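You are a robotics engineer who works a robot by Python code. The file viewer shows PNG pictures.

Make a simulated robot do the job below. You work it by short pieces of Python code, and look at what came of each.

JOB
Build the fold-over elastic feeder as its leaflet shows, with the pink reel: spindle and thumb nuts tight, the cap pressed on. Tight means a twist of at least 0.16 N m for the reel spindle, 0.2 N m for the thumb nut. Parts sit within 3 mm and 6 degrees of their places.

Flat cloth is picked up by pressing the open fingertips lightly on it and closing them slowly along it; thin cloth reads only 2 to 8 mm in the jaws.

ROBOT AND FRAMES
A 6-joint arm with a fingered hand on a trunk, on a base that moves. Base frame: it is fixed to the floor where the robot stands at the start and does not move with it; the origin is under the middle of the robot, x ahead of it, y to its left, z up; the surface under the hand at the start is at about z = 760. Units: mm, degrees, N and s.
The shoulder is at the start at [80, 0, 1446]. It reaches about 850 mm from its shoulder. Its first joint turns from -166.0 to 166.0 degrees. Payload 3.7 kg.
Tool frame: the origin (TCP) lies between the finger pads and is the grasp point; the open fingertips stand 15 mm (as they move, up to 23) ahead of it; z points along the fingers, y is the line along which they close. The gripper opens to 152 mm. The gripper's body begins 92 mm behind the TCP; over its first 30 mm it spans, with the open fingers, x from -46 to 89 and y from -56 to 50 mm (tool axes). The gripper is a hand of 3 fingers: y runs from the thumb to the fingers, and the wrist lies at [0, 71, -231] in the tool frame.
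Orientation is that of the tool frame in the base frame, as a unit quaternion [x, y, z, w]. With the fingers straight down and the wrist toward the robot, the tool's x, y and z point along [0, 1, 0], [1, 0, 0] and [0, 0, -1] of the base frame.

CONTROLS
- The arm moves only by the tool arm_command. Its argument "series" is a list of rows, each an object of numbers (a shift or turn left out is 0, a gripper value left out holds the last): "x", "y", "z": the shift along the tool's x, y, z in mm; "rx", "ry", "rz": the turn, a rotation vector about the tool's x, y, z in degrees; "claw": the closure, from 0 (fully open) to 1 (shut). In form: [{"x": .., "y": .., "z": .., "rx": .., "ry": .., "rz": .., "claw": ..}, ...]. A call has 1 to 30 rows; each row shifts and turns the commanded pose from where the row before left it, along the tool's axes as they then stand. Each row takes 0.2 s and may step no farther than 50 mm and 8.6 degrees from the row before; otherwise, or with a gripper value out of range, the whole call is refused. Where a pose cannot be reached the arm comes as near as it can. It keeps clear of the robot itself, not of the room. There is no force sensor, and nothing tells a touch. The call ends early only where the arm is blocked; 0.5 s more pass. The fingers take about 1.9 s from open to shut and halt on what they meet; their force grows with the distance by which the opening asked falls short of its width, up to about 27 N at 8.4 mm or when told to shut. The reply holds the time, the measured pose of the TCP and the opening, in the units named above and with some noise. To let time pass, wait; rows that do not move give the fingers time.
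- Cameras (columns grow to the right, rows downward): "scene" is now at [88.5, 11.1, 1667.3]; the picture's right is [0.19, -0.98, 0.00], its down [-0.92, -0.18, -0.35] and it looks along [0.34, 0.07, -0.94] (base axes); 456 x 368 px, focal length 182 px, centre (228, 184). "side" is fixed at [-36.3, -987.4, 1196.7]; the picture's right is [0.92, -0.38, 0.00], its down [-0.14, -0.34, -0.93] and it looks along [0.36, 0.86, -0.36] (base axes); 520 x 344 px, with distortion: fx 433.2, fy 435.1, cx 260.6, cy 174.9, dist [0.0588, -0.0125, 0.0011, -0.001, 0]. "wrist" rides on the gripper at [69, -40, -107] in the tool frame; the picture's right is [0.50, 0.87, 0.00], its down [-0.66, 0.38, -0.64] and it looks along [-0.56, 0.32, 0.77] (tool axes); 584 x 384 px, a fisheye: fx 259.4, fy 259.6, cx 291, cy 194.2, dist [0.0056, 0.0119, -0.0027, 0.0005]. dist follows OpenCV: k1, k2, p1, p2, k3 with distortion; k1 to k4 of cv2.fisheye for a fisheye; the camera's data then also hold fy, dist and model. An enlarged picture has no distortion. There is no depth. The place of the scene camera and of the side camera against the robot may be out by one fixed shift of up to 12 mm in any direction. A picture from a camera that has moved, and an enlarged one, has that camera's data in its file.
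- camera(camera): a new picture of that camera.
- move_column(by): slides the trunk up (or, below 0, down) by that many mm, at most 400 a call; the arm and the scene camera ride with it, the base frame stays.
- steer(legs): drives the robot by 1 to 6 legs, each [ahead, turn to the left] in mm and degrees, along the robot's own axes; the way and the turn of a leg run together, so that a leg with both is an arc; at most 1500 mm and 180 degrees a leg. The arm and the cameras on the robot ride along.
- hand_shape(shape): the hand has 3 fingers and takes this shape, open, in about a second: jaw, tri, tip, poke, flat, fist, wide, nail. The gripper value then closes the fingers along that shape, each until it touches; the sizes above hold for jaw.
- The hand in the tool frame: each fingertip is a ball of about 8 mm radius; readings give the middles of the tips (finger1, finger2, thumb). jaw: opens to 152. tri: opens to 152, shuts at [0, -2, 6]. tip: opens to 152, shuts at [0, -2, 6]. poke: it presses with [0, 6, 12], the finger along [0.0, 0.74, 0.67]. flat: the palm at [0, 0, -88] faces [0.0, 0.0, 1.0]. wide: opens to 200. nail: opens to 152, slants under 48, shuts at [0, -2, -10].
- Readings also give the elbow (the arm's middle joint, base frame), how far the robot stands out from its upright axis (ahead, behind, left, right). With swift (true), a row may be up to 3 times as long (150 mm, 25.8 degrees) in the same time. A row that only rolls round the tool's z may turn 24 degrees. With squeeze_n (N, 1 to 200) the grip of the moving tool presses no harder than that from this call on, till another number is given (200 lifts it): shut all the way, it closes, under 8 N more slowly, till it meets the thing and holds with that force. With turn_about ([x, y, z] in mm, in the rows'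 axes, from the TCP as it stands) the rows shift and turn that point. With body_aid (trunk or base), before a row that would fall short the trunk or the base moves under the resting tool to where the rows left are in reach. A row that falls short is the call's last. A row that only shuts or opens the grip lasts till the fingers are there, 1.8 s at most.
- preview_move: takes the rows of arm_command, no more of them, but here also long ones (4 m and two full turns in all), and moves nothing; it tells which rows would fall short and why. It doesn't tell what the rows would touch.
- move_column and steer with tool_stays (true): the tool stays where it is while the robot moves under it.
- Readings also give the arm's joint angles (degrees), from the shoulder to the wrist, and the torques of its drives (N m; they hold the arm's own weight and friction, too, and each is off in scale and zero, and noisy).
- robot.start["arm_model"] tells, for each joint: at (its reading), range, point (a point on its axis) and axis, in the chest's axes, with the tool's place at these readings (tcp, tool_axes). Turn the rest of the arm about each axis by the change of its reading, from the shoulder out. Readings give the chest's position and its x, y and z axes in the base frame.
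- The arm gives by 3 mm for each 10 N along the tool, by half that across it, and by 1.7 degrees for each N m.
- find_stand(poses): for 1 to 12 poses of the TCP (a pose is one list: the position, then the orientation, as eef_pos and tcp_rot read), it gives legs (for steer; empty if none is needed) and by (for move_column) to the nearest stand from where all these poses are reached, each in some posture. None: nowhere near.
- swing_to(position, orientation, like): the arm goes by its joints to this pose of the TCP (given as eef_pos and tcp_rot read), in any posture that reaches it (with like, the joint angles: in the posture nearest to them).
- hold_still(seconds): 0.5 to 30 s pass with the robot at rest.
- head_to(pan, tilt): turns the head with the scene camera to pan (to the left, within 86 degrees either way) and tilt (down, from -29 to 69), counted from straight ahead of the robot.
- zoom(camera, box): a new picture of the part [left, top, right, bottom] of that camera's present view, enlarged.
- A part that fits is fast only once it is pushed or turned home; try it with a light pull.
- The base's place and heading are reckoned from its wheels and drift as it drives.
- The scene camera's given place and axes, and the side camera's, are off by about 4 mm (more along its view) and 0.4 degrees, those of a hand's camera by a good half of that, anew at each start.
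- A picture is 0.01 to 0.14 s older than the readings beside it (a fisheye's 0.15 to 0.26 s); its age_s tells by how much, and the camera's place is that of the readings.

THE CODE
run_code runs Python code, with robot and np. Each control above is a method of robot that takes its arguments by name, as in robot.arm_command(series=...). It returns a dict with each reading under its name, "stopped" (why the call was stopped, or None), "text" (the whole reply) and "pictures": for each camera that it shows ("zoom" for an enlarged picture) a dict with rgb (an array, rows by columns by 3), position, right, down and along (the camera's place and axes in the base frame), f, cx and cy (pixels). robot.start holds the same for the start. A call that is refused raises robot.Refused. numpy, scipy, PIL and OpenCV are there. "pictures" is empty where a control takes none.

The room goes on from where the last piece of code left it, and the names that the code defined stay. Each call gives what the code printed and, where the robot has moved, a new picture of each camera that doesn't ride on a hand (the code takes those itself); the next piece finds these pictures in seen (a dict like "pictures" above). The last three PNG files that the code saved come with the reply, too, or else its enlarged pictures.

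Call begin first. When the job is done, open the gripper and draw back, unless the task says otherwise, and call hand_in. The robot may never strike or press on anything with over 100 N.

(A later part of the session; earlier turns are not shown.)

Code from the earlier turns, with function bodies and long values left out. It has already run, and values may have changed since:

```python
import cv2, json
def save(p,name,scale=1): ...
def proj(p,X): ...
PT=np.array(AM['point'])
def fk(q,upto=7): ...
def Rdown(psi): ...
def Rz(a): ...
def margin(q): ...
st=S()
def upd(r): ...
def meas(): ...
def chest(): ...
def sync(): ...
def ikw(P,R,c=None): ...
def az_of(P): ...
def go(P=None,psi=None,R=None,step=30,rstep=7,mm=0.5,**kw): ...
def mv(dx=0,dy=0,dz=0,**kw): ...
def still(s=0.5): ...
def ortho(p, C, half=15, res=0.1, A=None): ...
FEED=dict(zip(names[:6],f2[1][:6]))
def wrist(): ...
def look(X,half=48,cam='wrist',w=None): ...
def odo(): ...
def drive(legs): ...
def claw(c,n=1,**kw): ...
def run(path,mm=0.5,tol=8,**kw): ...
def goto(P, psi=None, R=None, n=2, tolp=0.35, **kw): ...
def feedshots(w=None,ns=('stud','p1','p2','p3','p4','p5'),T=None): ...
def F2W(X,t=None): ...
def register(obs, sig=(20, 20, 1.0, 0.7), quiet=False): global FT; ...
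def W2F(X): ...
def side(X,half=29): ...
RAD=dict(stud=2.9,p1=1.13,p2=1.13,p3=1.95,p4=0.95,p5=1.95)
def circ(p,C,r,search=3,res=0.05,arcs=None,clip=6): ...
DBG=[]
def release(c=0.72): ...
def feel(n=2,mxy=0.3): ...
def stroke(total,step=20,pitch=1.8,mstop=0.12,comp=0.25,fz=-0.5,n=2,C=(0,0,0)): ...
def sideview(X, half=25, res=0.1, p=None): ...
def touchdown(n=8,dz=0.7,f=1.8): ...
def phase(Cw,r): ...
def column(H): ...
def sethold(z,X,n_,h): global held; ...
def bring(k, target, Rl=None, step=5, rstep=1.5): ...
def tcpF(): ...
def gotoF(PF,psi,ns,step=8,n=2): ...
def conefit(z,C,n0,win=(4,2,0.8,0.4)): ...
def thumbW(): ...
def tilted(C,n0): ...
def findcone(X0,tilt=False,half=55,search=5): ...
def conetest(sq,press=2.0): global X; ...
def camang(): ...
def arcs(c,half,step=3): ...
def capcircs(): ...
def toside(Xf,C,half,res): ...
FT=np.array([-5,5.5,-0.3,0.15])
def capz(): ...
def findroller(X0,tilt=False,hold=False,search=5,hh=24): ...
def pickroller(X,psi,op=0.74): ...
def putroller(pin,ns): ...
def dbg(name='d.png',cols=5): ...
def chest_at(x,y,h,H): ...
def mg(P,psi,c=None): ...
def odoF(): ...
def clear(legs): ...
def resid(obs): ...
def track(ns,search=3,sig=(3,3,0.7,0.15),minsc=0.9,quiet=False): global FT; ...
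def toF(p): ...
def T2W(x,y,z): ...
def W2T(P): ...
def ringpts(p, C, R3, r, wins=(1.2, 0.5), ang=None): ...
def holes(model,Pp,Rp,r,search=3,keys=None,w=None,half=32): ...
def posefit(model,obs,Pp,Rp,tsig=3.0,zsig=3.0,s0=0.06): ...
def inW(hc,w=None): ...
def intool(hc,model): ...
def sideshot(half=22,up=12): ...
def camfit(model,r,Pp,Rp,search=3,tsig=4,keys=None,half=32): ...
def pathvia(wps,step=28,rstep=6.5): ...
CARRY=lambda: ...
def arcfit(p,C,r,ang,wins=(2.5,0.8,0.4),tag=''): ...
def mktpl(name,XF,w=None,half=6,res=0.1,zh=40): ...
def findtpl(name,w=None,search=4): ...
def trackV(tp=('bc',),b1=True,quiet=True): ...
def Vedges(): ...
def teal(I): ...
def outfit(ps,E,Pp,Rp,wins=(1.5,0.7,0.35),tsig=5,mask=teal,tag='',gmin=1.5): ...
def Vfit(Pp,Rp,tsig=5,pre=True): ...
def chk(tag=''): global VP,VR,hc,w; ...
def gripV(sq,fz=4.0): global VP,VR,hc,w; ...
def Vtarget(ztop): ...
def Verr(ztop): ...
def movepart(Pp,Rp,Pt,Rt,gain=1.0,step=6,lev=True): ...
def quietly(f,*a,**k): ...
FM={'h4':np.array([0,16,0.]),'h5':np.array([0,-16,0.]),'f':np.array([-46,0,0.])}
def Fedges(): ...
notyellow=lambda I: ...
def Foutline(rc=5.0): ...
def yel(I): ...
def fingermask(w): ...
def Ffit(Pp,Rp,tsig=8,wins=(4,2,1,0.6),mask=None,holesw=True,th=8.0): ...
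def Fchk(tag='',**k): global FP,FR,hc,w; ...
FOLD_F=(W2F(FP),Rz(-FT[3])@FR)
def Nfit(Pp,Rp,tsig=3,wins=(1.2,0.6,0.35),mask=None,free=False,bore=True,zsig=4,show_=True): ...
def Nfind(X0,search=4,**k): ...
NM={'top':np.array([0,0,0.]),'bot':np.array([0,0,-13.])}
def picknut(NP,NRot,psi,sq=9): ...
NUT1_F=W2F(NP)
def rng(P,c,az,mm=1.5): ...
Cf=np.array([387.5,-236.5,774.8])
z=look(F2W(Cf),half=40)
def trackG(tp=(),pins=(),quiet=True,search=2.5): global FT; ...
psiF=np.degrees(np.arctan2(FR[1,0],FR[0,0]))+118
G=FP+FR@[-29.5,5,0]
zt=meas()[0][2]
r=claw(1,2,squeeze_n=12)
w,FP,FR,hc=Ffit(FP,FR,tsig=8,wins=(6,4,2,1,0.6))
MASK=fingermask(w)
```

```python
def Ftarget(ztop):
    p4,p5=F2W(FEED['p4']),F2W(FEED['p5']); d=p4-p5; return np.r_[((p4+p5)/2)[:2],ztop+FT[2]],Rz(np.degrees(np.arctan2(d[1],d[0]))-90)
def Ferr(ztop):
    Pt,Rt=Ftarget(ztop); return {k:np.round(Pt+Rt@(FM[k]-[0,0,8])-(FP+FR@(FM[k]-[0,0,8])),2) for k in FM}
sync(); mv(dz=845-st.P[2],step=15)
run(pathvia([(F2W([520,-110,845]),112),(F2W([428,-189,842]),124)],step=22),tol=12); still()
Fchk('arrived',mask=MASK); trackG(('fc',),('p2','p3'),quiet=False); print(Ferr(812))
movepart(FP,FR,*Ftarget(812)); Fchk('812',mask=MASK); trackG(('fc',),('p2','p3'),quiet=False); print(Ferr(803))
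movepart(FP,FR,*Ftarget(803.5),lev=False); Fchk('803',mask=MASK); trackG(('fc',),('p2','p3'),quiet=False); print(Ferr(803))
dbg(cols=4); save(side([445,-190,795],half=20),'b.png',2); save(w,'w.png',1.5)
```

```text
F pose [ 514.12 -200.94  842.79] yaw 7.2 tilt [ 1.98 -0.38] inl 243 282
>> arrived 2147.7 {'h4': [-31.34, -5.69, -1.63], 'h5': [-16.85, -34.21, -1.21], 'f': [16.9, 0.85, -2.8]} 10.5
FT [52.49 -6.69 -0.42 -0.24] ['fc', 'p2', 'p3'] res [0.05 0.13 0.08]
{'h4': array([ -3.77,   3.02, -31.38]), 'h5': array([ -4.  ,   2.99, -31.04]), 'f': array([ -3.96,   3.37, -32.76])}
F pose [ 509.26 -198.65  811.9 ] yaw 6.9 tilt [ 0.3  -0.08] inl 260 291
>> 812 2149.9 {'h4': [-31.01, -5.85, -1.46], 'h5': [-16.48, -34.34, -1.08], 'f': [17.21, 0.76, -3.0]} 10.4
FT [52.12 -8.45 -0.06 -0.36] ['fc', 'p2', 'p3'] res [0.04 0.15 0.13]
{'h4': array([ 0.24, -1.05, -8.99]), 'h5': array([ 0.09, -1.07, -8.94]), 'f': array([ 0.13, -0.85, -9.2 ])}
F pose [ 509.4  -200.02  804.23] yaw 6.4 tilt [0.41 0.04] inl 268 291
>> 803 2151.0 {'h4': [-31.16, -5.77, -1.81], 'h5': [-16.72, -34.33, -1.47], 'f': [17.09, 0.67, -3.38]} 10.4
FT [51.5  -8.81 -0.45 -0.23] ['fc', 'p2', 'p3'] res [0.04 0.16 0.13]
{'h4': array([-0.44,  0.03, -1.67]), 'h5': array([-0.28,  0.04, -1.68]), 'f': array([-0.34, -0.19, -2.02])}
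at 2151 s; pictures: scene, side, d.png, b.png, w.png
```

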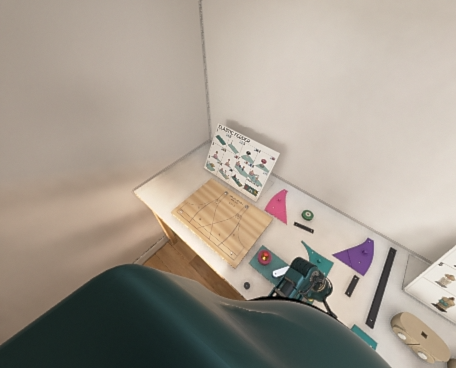

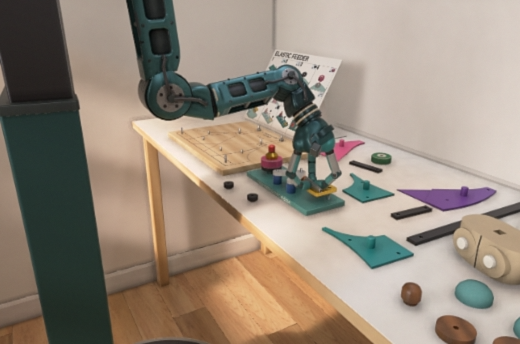

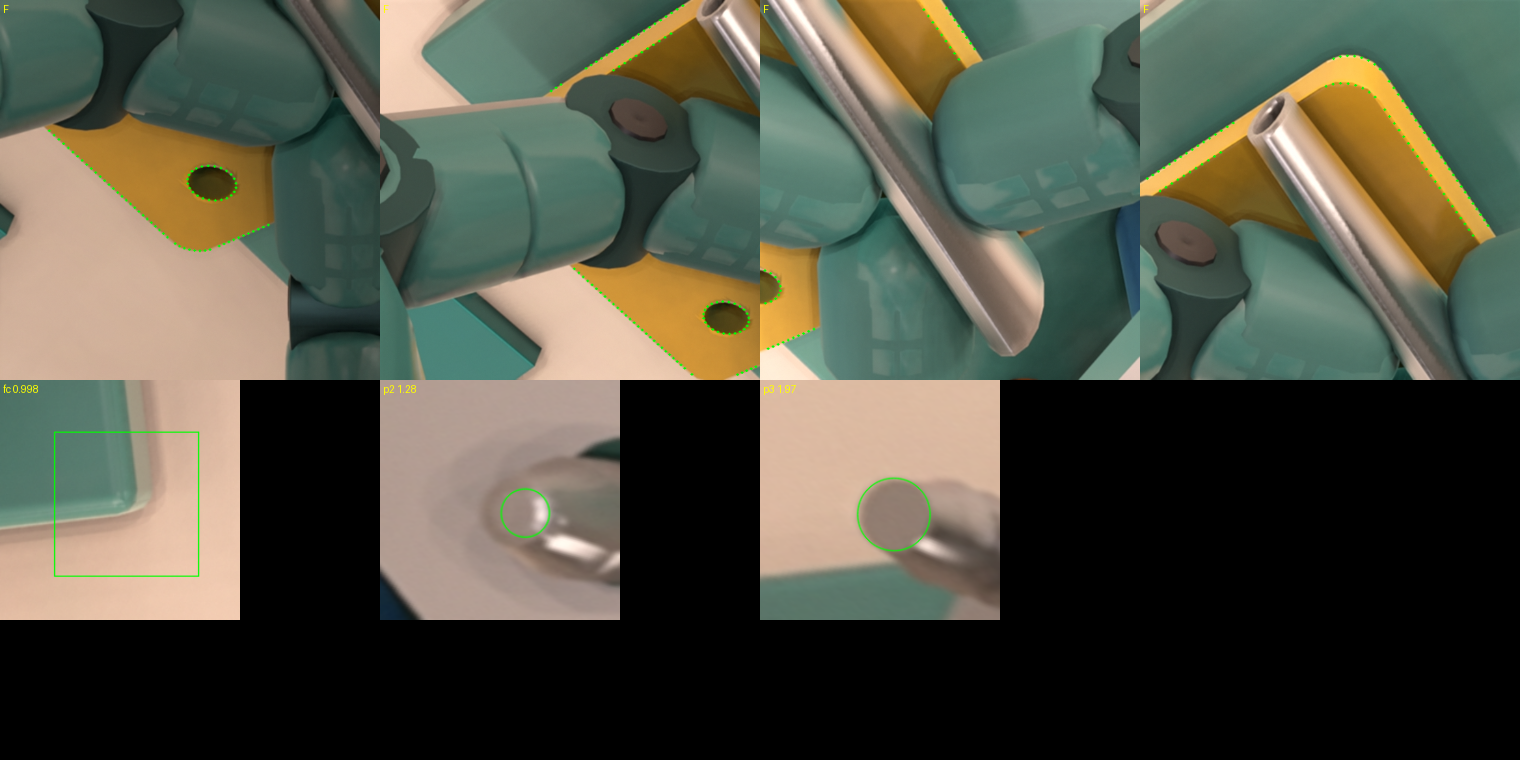

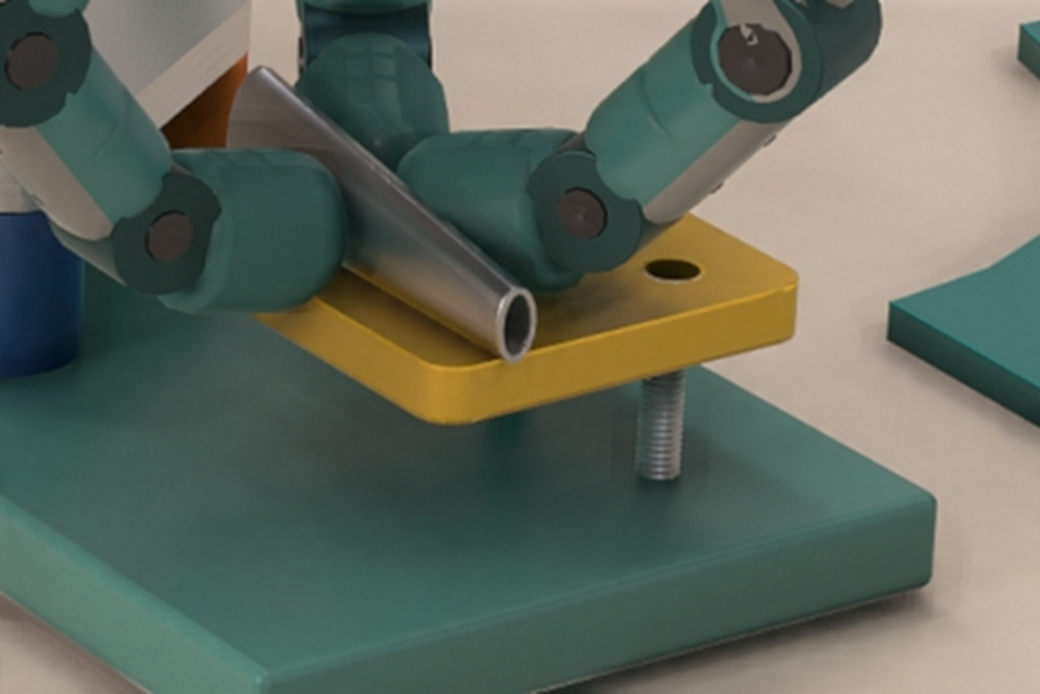

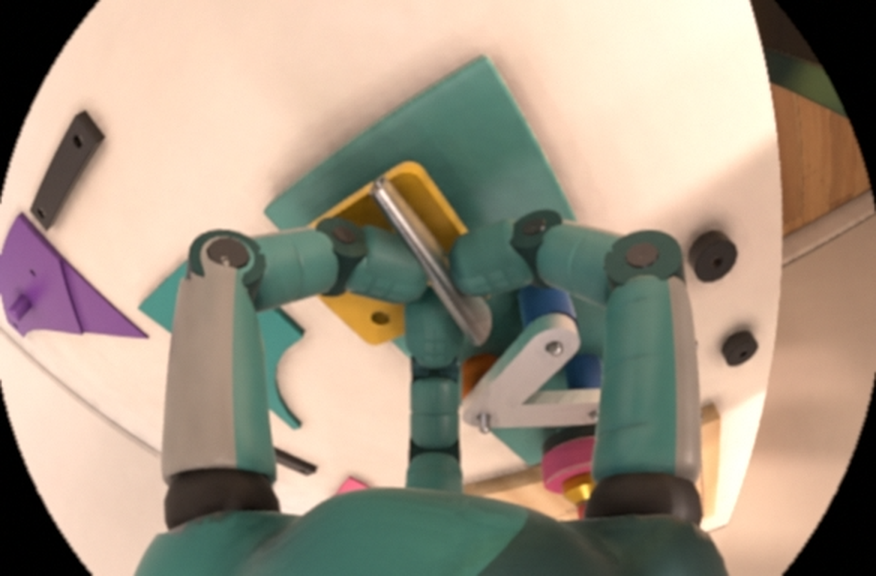

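```python
W0=feel(2); e=Ferr(782.8); bias=np.array([-0.3,0.1])
for i in range(14):
    em=(e['h4']+e['h5'])/2; dz=min(2.6,max(1.0,-em[2]-0.5))
    mv((em[0]+bias[0])*0.6,(em[1]+bias[1])*0.6,-dz,step=3); Wf=feel(1)-W0
    quietly(Fchk,mask=MASK,wins=(2,1,0.6),holesw=em[2]<-10); trackG(('fc',),('p2','p3')); e=Ferr(782.8); it=intool(hc,FM)
    print(i,{k:v.tolist() for k,v in e.items()},'F',Wf[:3],[float(it[k][2]) for k in FM])
    if Wf[2]<-3.5 or np.linalg.norm(Wf[:2])>5 or np.ptp([v[2] for v in e.values()])>3.5 or min(v[2] for v in e.values())>1.0: break
dbg(cols=4); save(side([445,-190,795],half=20),'b.png',2)
```

```text
0 {'h4': [1.08, 0.01, -18.67], 'h5': [1.21, 0.02, -18.74], 'f': [1.17, -0.16, -19.08]} F [-0.46 -0.23  0.59] [-1.63, -1.4, -3.18]
1 {'h4': [0.4, 0.79, -16.64], 'h5': [0.55, 0.81, -16.65], 'f': [0.49, 0.6, -17.2]} F [-1.33  0.39  0.81] [-1.85, -1.52, -3.64]
dropped p2
2 {'h4': [0.43, 0.72, -13.67], 'h5': [0.55, 0.72, -13.74], 'f': [0.5, 0.56, -14.27]} F [-0.01  0.31 -0.09] [-1.77, -1.49, -3.51]
3 {'h4': [-0.3, -0.0, -11.49], 'h5': [-0.19, 0.0, -11.54], 'f': [-0.24, -0.14, -12.2]} F [-0.88  0.48  1.4 ] [-1.71, -1.41, -3.65]
4 {'h4': [0.2, -0.61, -8.15], 'h5': [0.34, -0.6, -8.22], 'f': [0.28, -0.8, -8.84]} F [-0.78  0.67  0.55] [-1.76, -1.48, -3.67]
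5 {'h4': [0.85, 0.5, -5.24], 'h5': [1.01, 0.51, -5.3], 'f': [0.94, 0.28, -5.77]} F [-1.5   0.46  0.53] [-2.21, -1.84, -3.86]
dropped p3
6 {'h4': [-0.23, 0.34, -4.78], 'h5': [0.06, 0.37, -4.79], 'f': [-0.06, -0.05, -5.36]} F [-0.96  0.12  0.77] [-2.02, -1.68, -3.73]
dropped p2
7 {'h4': [0.21, -0.17, -0.79], 'h5': [0.35, -0.15, -0.97], 'f': [0.28, -0.36, -1.83]} F [ 0.13  0.6  -0.98] [-1.89, -1.66, -4.23]
dropped p2
8 {'h4': [0.56, -0.51, -0.77], 'h5': [0.74, -0.5, -0.96], 'f': [0.65, -0.75, -1.76]} F [ 1.3  -0.57 -3.87] [-1.96, -1.82, -4.27]
at 2161 s; pictures: scene, side, d.png, b.png
```

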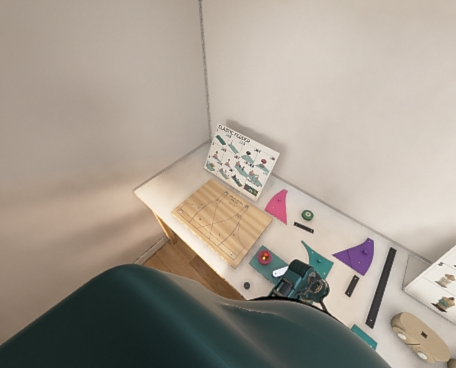

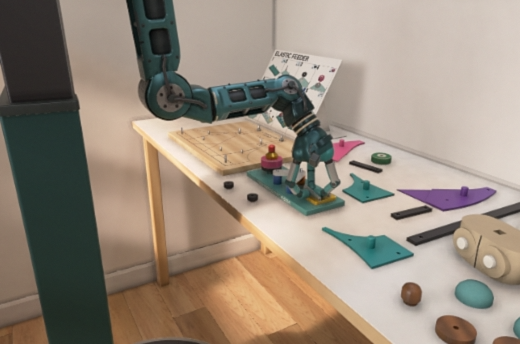

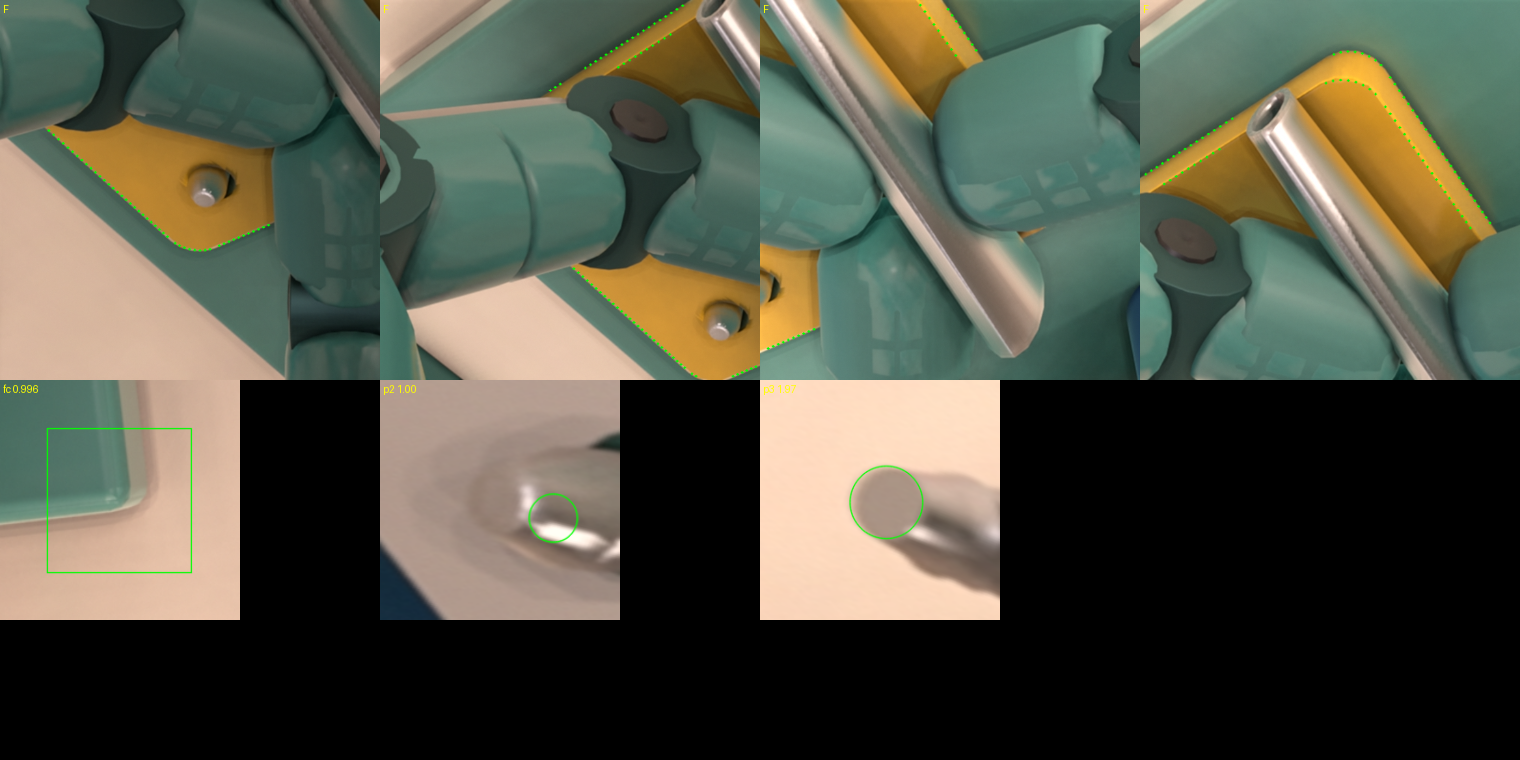

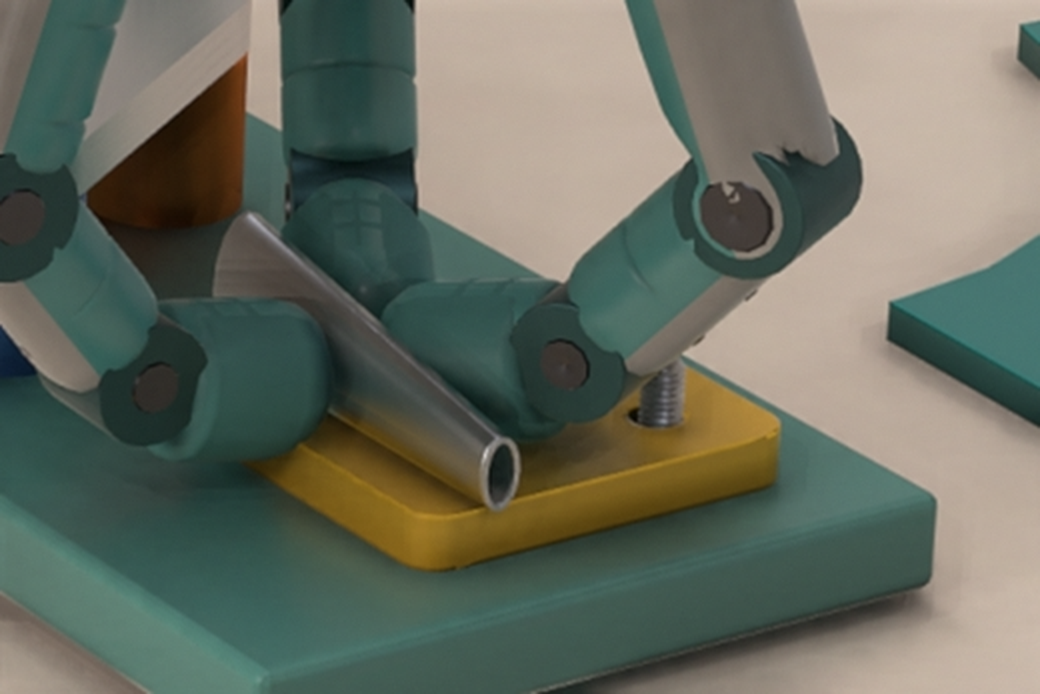

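```python
print(release(0.83)); sync(); mv(dz=30,step=5); mv(dz=80,step=15); still()
upd(robot.hand_shape(shape='tri')); claw(0.73,2); sync()
save(side([445,-170,790],half=26),'b.png',2)
DBG.clear(); w,FP,FR,hc=Ffit(*Ftarget(782.8),tsig=3,holesw=False); trackG(('fc',),('p2','p3','p5'),quiet=False); print(Ferr(782.8)); DBG.clear()
zd=robot.zoom(camera='side',box=[252,100,312,140])['pictures']['zoom']; save(zd,'a.png',2); save(w,'w.png',1.5)
```

```text
27.1
F pose [ 508.95 -199.23  780.72] yaw 6.6 tilt [-0.05  0.01] inl 55 63
FT [51.19 -9.45 -0.02 -0.29] ['fc', 'p3', 'p5'] res [0.03 0.03 0.02]
{'h4': array([-0.4 , -1.44,  2.06]), 'h5': array([-0.36, -1.43,  2.06]), 'f': array([-0.38, -1.5 ,  2.1 ])}
at 2170 s; pictures: scene, side, b.png, a.png, w.png
```

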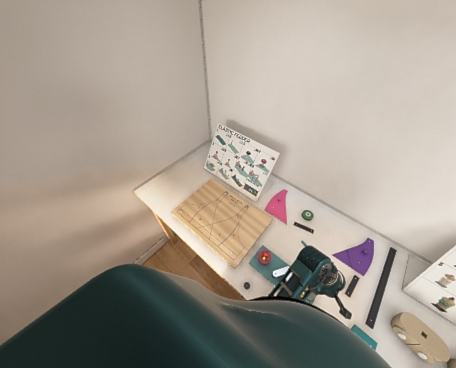

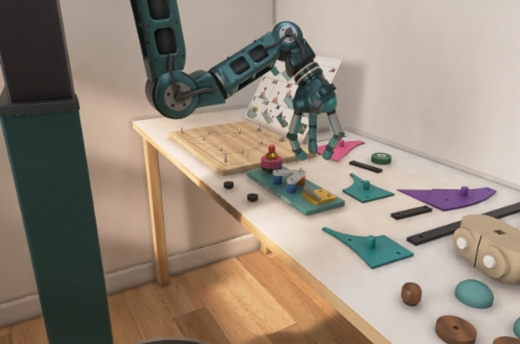

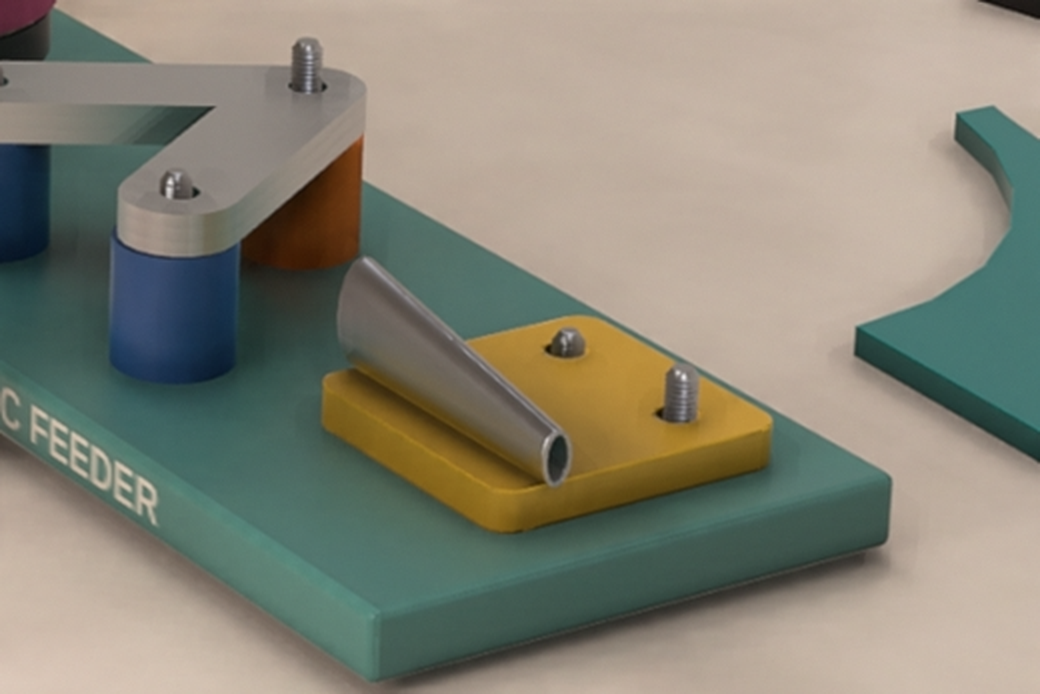

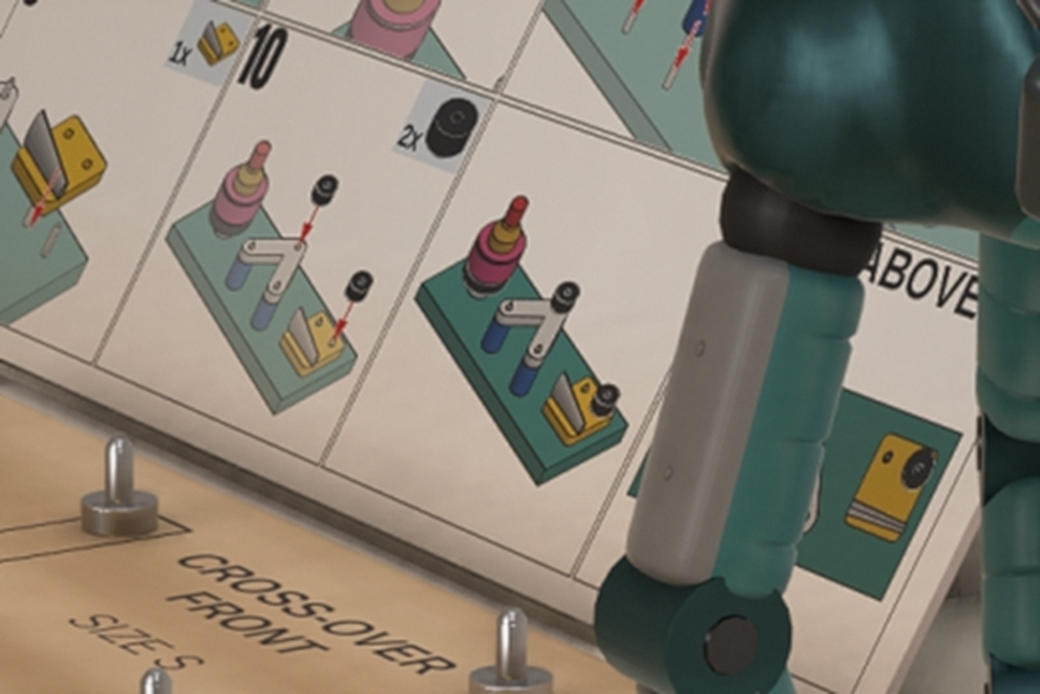

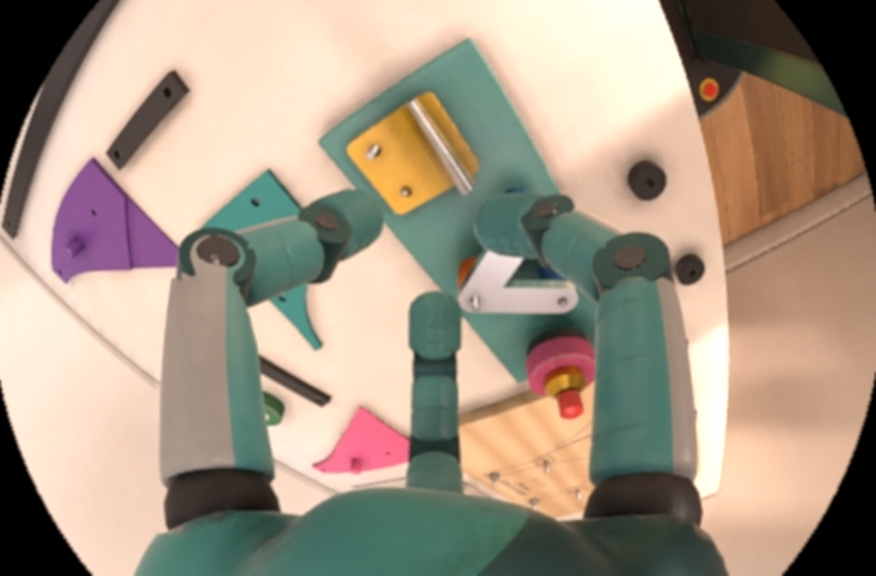

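```python
mv(dz=30,step=15); column(1446)
drive([[-42,0]])
goto(F2W([440,-150,870]),psi=100); DBG.clear(); w=track(['p2','p3','p4','p5'],search=5,sig=(8,8,0.7,1.5)); w=track(['p2','p3','p4','p5'],search=2,sig=(5,5,0.7,1.5)); print(odoF()); DBG[:]=DBG[-4:]; dbg()
def elbow(q): cp,cR=chest(); return cp+cR@(fk(q,3)@np.r_[PT[3],1])[:3]
print(elbow(np.array(st.last['joint angles'])),st.last['elbow'])
for PF in ([307,-113],[280,-19]):
    for psi in (66,96,126,150):
        for zz in (776,850):
            q=ikw(F2W(PF+[zz]),Rdown(psi)); print(PF,psi,zz,None if q is None else (round(margin(q)),np.round(elbow(q)-np.r_[odo()[:2],0]).tolist()))
```

```text
{'col': 278, 'leg': 568, 'wall': 585, 'handwall': 922, 'handfwd': 400} [ -18.25 -143.44    2.09]
odo [  35.9 -150.     1.6]
t 2175.0 P [ 434.  -196.5  991.7] yaw 123.2 err [0. 0. 0.] [0. 0. 0.] open 40.4 q [-0.7, 0.7, 0.0, 122.8, -34.2, -96.8, -133.0] chest [31.3, -149.2, 1446.4]
FT [52.4  -8.25 -0.54 -0.43] res [0.04 0.05 0.08 0.05]
FT [52.36 -8.27 -0.45 -0.42] res [0.05 0.07 0.09 0.09]
[ -16.24 -144.99    2.02]
[ 216.83 -130.36 1120.1 ] [216.8, -130.9, 1119.9]
[307, -113] 66 776 (12, [120.0, 18.0, 1106.0])
[307, -113] 66 850 (-3, [103.0, 12.0, 1104.0])
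[307, -113] 96 776 (26, [88.0, 8.0, 1104.0])
[307, -113] 96 850 (13, [72.0, 2.0, 1103.0])
[307, -113] 126 776 (45, [55.0, -5.0, 1104.0])
[307, -113] 126 850 (32, [38.0, -12.0, 1106.0])
[307, -113] 150 776 (52, [31.0, -12.0, 1107.0])
[307, -113] 150 850 (39, [13.0, -18.0, 1110.0])
[280, -19] 66 776 (5, [131.0, 44.0, 1110.0])
[280, -19] 66 850 (-11, [115.0, 32.0, 1107.0])
[280, -19] 96 776 (15, [108.0, 31.0, 1106.0])
[280, -19] 96 850 (1, [94.0, 19.0, 1104.0])
[280, -19] 126 776 (30, [81.0, 8.0, 1103.0])
[280, -19] 126 850 (17, [69.0, -4.0, 1104.0])
[280, -19] 150 776 (46, [61.0, -12.0, 1104.0])
[280, -19] 150 850 (33, [48.0, -24.0, 1106.0])
at 2178 s; pictures: scene, side, d.png
```

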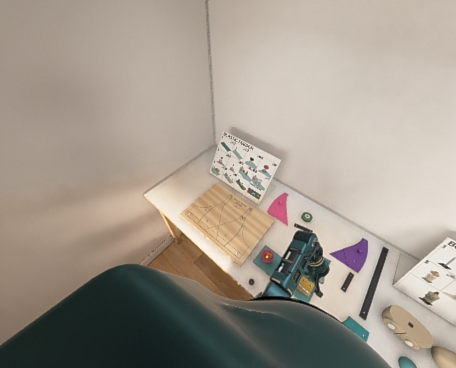

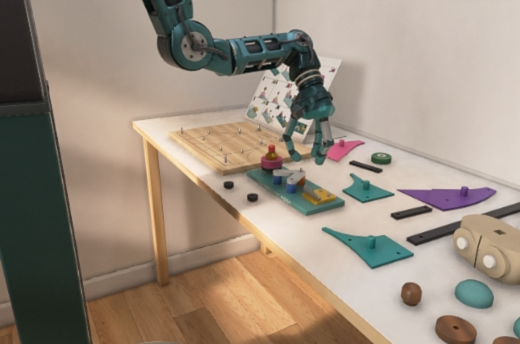

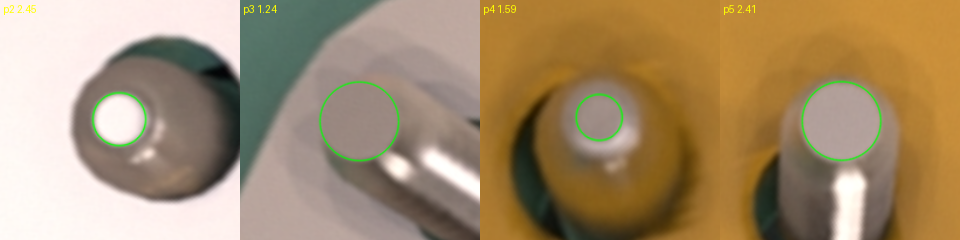

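```python
N1=F2W(NUT1_F); N1[2]=772.7
go([N1[0],N1[1],860],psi=120,step=20); goto([N1[0],N1[1],805],psi=120,step=12)
DBG.clear(); w,NP,NRot,hc=Nfind(N1,search=6,tsig=0.5)
w,NP,NRot,hc=picknut(NP,NRot,120); dbg(cols=3)
```

```text
N pose [ 359.79 -120.23  772.43] yaw -99.7 tilt [-0.45 -0.65] inl 119 138 
N pose [ 359.15 -120.86  772.66] yaw -99.5 tilt [-0.53 -0.69] inl 124 140 
e [-0.85 -0.36  0.  ]
z 779.0 Fz 0.1 34.7
z 776.5 Fz 0.8 34.7
z 776.5 Fz -0.1 34.7
z 776.1 Fz 0.6 34.7
z 775.7 Fz -2.1 34.6
24.2 [[15.5, 9.5, 6.1], [-17.4, 10.0, 4.6], [-0.2, -18.9, 4.9]]
N pose [ 359.87 -119.36  784.73] yaw -100.1 tilt [-0.4  -0.53] inl 85 99 
{'top': array([-0.81,  0.67, -0.13]), 'bot': array([-0.95,  0.73, 12.87])}
at 2200 s; pictures: scene, side, d.png
```

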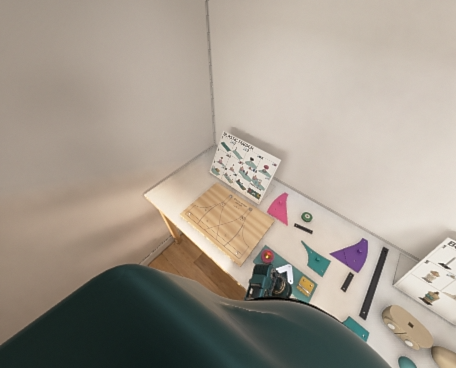

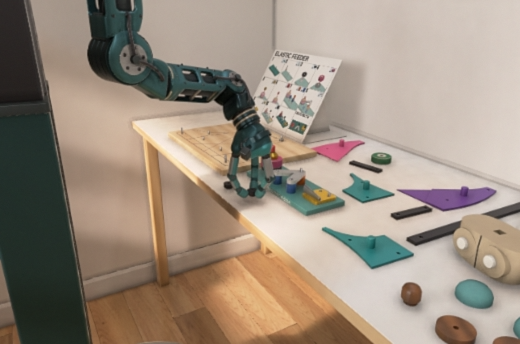

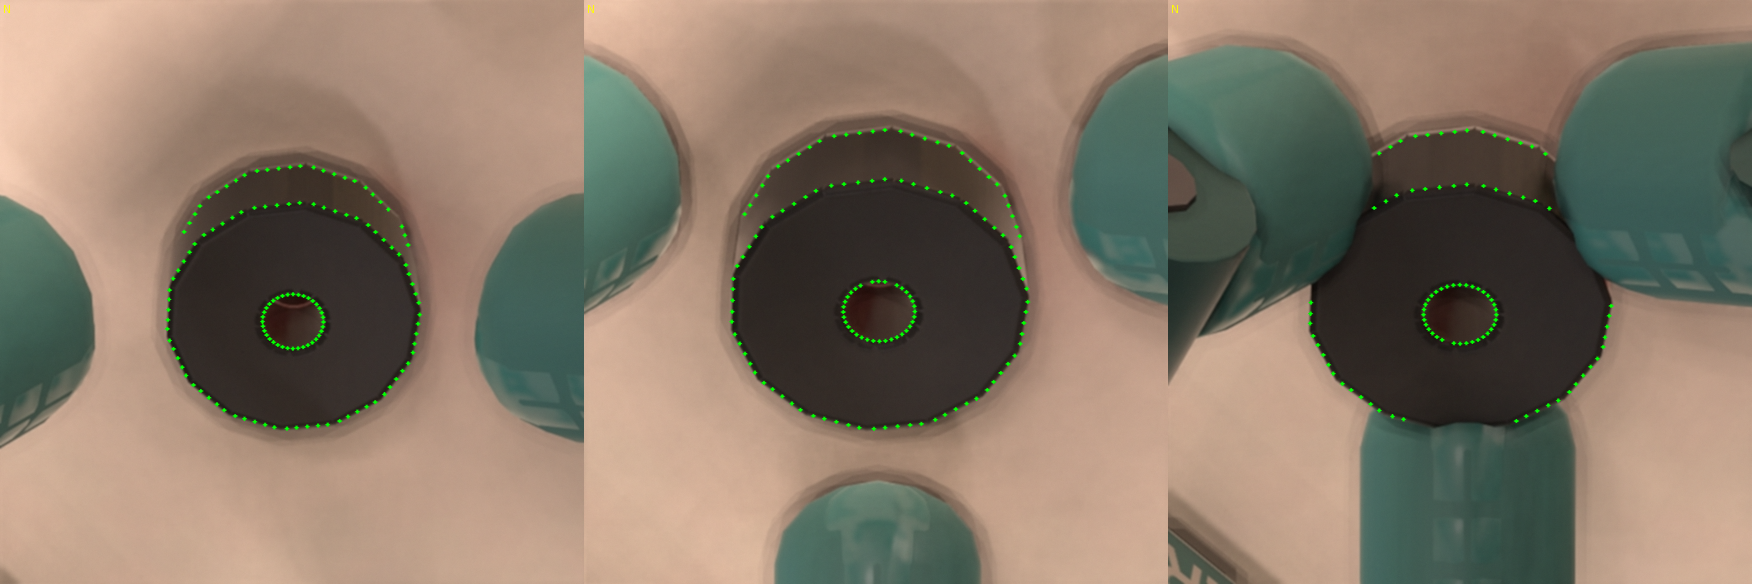

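```python
sync(); mv(dz=868-st.P[2],step=15); P3=F2W(FEED['p3']); az3=az_of(P3); print(az3,[mg([P3[0],P3[1],zz],az3+r) for r in (155,90,0,-90,-155) for zz in (824,832)])
go([P3[0],P3[1],866],psi=az3+155,step=20); still()
def Nchk(tag='',**k):
    global w,NP,NRot,hc
    k.setdefault('mask',22); k.setdefault('tsig',3); w,NP,NRot,hc=Nfit(*inW(hc),show_=False,**k)
    print('>>',tag,'top F',W2F(NP),'yaw %.1f'%np.degrees(np.arctan2(NRot[1,0],NRot[0,0])),'tilt',NRot[:2,2]*57.3,'intool',intool(hc,NM)['top'],st.last['opening'])
def Nerr(pin,zb): return F2W(np.r_[np.array(FEED[pin])[:2],zb])-(NP-13*NRot[:,2])
DBG.clear(); trackG((),('p3','p4','p5'),quiet=False); Nchk(); e=Nerr('p3',826); print(e)
mv(*e,step=8); still(); trackG((),('p4','p5'),quiet=False); Nchk(); print(Nerr('p3',818.5))
dbg(cols=4); save(w,'w.png',1.5); save(sideview(np.array(FEED['p3'])+[0,0,5],half=25,res=0.07),'b.png')
```

```text
6.238584358489916 [31, 30, 26, 24, 9, 5, 26, 24, 31, 30]
FT [52.47 -9.1  -0.26 -0.39] ['p3', 'p4'] res [0.01 0.01]
>>  top F [444.91 -96.32 864.51] yaw -58.5 tilt [-0.83  0.89] intool [-0.62  0.38 -0.35] 24.2
[ -0.72   0.38 -25.51]
FT [52.11 -8.58 -0.26 -0.4 ] ['p4'] res [0.]
>>  top F [444.36 -95.07 840.01] yaw -58.2 tilt [-0.18  1.47] intool [-0.41  0.53 -0.74] 24.5
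[-0.04 -0.74 -8.51]
at 2206 s; pictures: scene, side, d.png, w.png, b.png
```

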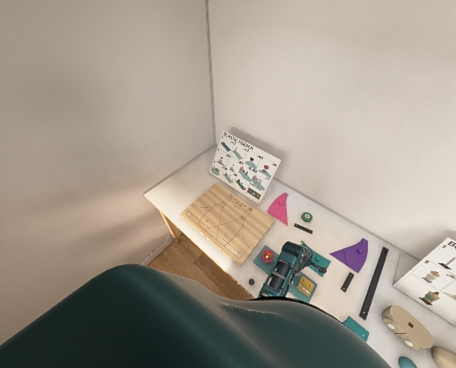

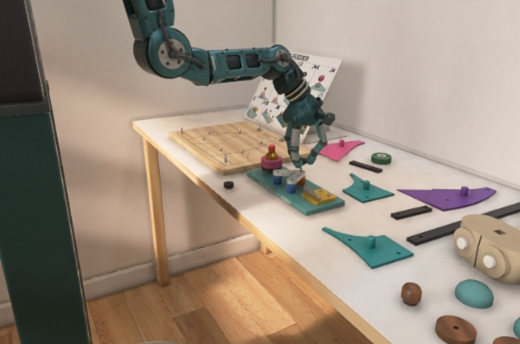

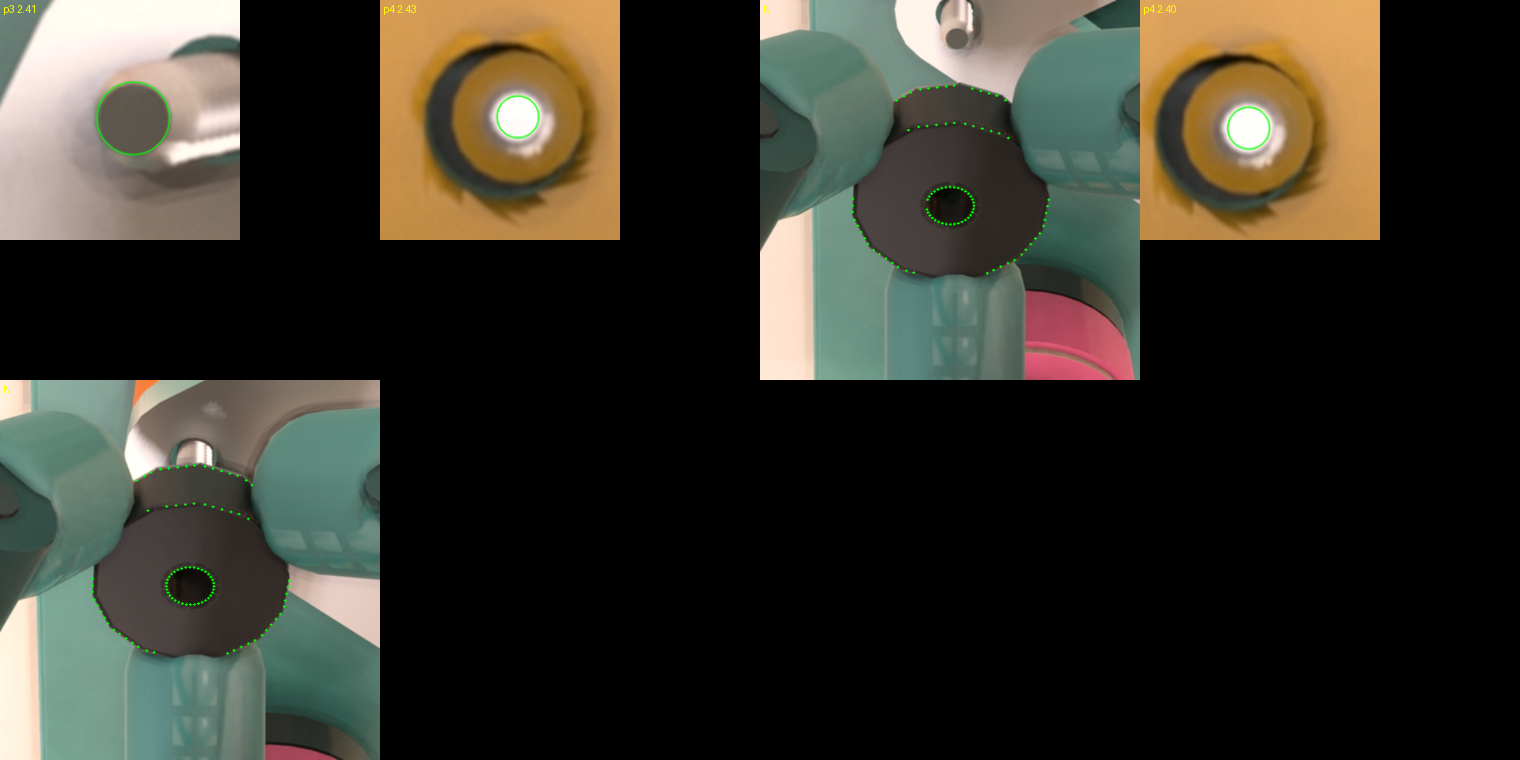

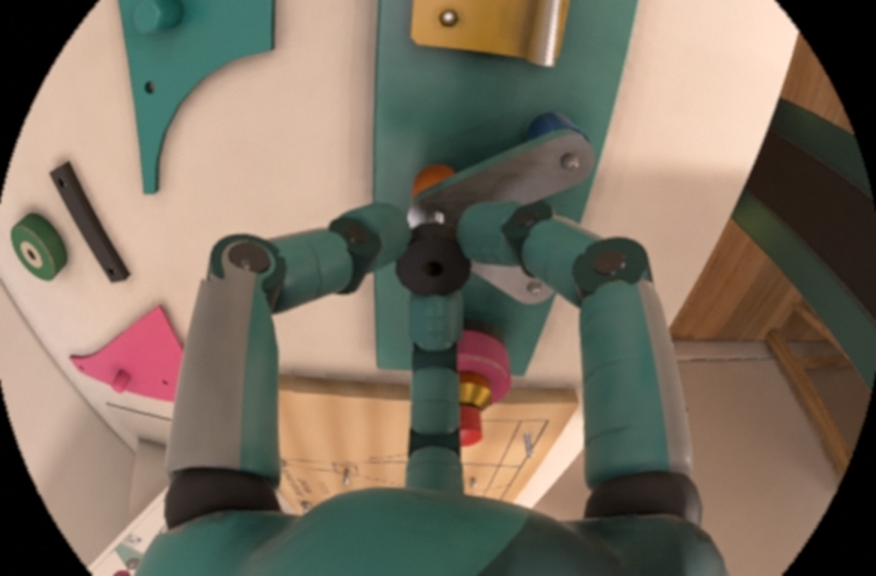

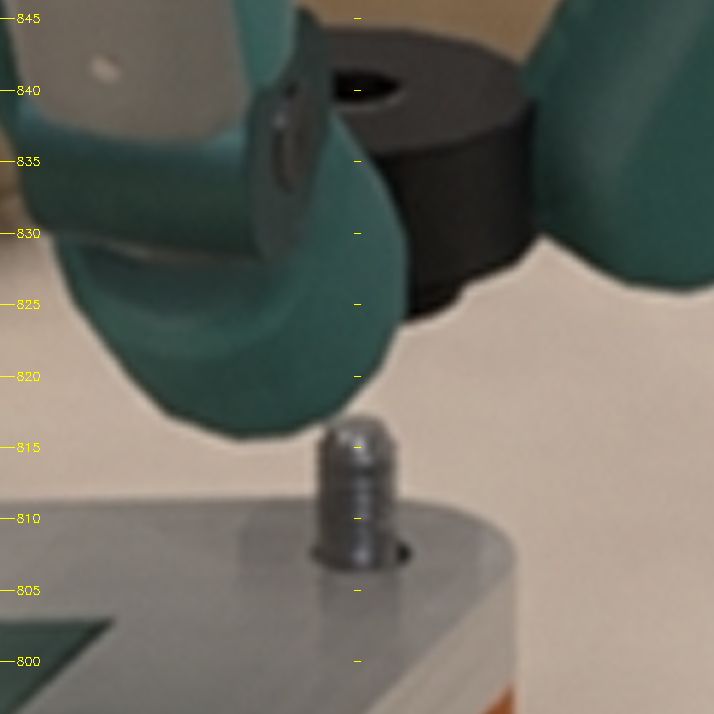

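```python
def nutdown(pin,pins,tp=(),fmax=2.5):
    zt=FEED[pin][2]; trackG(tp,pins); quietly(Nchk); e=Nerr(pin,zt+2.5)
    for i in range(4):
        mv(*(e*[0.8,0.8,1]),step=5); still(); DBG.clear(); trackG(tp,pins); quietly(Nchk); e=Nerr(pin,zt+2.5); print('e',e)
        if np.linalg.norm(e[:2])<0.5 and abs(e[2])<1.2: break
    W0=feel(2)
    for i in range(12):
        mv(e[0]*0.5,e[1]*0.5,-1.3); Wf=feel(2)-W0; DBG.clear(); trackG(tp,pins); quietly(Nchk); e=Nerr(pin,zt)
        print(i,'depth %.1f'%e[2],'e',e[:2],'tilt',NRot[:2,2]*57.3,'F',Wf[:3],'intool',intool(hc,NM)['top'])
        if Wf[2]<-fmax or np.linalg.norm(Wf[:2])>5: break
nutdown('p3',('p1','p2','p4'))
dbg(cols=4); save(sideview(np.array(FEED['p3'])+[0,0,5],half=25,res=0.07),'b.png')
```

```text
e [-0.4   0.41  0.03]
e [ 0.35 -0.34  0.24]
0 depth -1.3 e [1.02 0.35] tilt [-0.81  0.73] F [ 0.52  0.27 -0.48] intool [-0.59  0.39 -0.5 ]
1 depth 0.3 e [-0.04 -0.14] tilt [-0.49  1.16] F [-0.6   0.22  0.13] intool [-0.47  0.67 -0.67]
2 depth 1.6 e [ 0.11 -0.22] tilt [-0.67  1.31] F [-0.2   0.27  0.01] intool [-0.24  0.39 -0.51]
3 depth 2.6 e [-0.01  0.02] tilt [-0.64  1.28] F [-0.29  0.67  0.31] intool [-0.26  0.37 -0.5 ]
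4 depth 3.8 e [-0.07  0.5 ] tilt [-0.12  1.51] F [-0.04  0.84 -0.1 ] intool [-0.2  -0.11 -0.4 ]
5 depth 3.9 e [-0.11  0.46] tilt [-0.29  1.52] F [-0.78  0.42 -2.5 ] intool [-0.39  0.18 -0.98]
at 2220 s; pictures: scene, side, d.png, b.png
```

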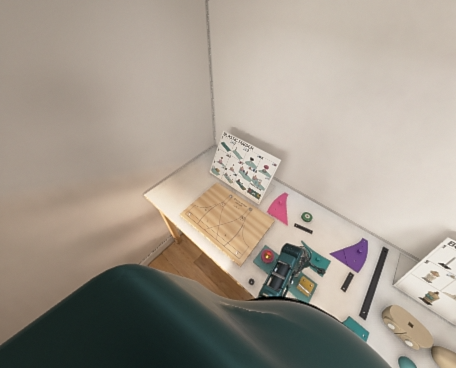

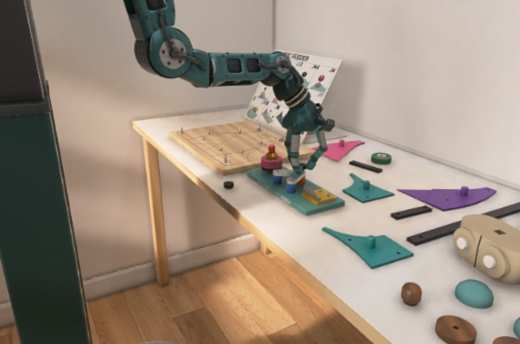

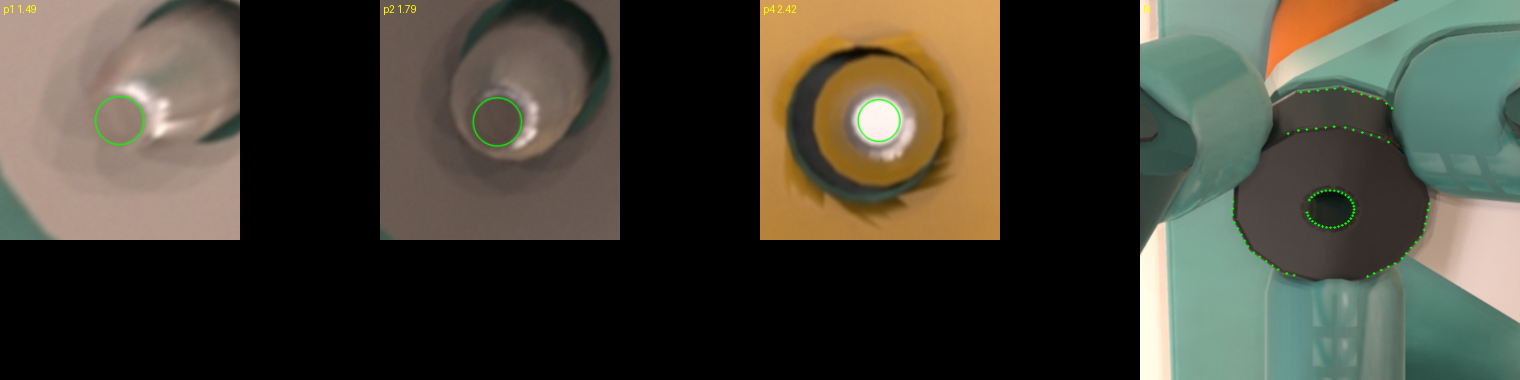

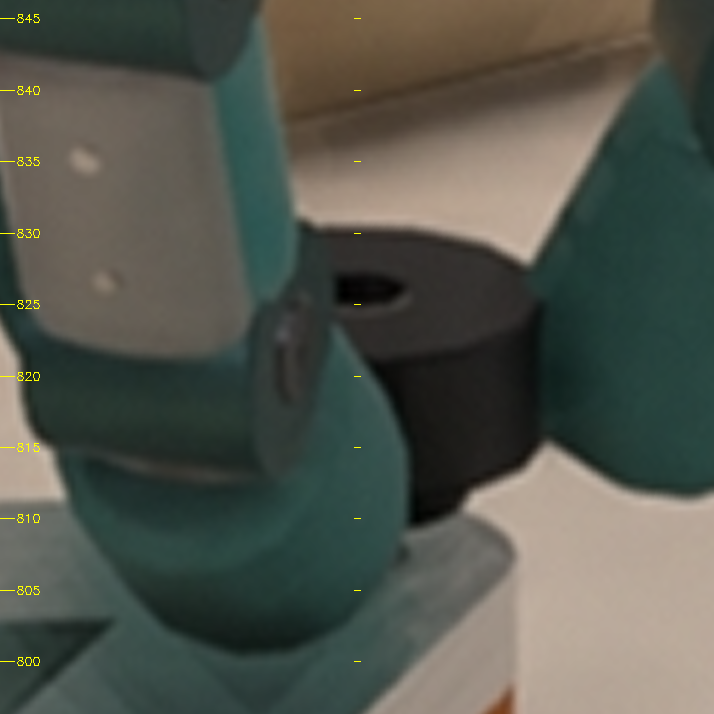

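```python
done,Wf=stroke(300,step=25,pitch=1.0,mstop=0.12,fz=-1.5,n=2)
still(); DBG.clear(); Nchk(); save(sideview(np.array(FEED['p3'])+[0,0,5],half=25,res=0.07),'b.png'); dbg()
```

```text
start F [-0.15  0.71 -1.94] M [ 0.13 -0.    0.05]
 25 rel  130 z 826.5 F [ 0.73  0.8  -2.99] M [ 0.01  0.04 -0.03] open 24.1
 50 rel  106 z 826.3 F [ 1.19 -1.6  -1.68] M [ 0.03 -0.08  0.03] open 25.3
 75 rel   80 z 828.2 F [-0.96 -0.36 -0.48] M [ 0.05 -0.26  0.06] open 24.2
100 rel   55 z 827.7 F [-0.59 -1.48 -3.29] M [-0.06  0.15 -0.03] open 24.3
125 rel   30 z 826.1 F [-3.66 -1.72  0.09] M [ 0.09 -0.49  0.06] open 23.4
150 rel    5 z 826.3 F [ 0.33 -0.42 -3.52] M [ 0.07  0.25 -0.05] open 24.3
175 rel  -20 z 826.7 F [-0.67 -0.02 -0.39] M [ 0.07 -0.08 -0.04] open 23.9
200 rel  -45 z 826.7 F [-3.26  1.14 -1.6 ] M [ 0.01 -0.42 -0.11] open 24.0
225 rel  -70 z 826.5 F [-0.53  0.31 -2.51] M [ 0.01 -0.1  -0.05] open 24.5
250 rel  -95 z 826.2 F [ 0.27 -0.03 -0.69] M [0.09 0.12 0.03] open 25.1
275 rel -120 z 826.0 F [-1.19  2.06 -2.78] M [0.08 0.04 0.  ] open 24.5
300 rel -145 z 826.2 F [ 1.26  1.61 -1.34] M [0.26 0.13 0.1 ] open 24.4
>>  top F [443.49 -95.58 822.87] yaw 3.2 tilt [-0.69  1.01] intool [ 0.25  0.67 -1.25] 24.3
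at 2252 s; pictures: scene, side, b.png, d.png
```

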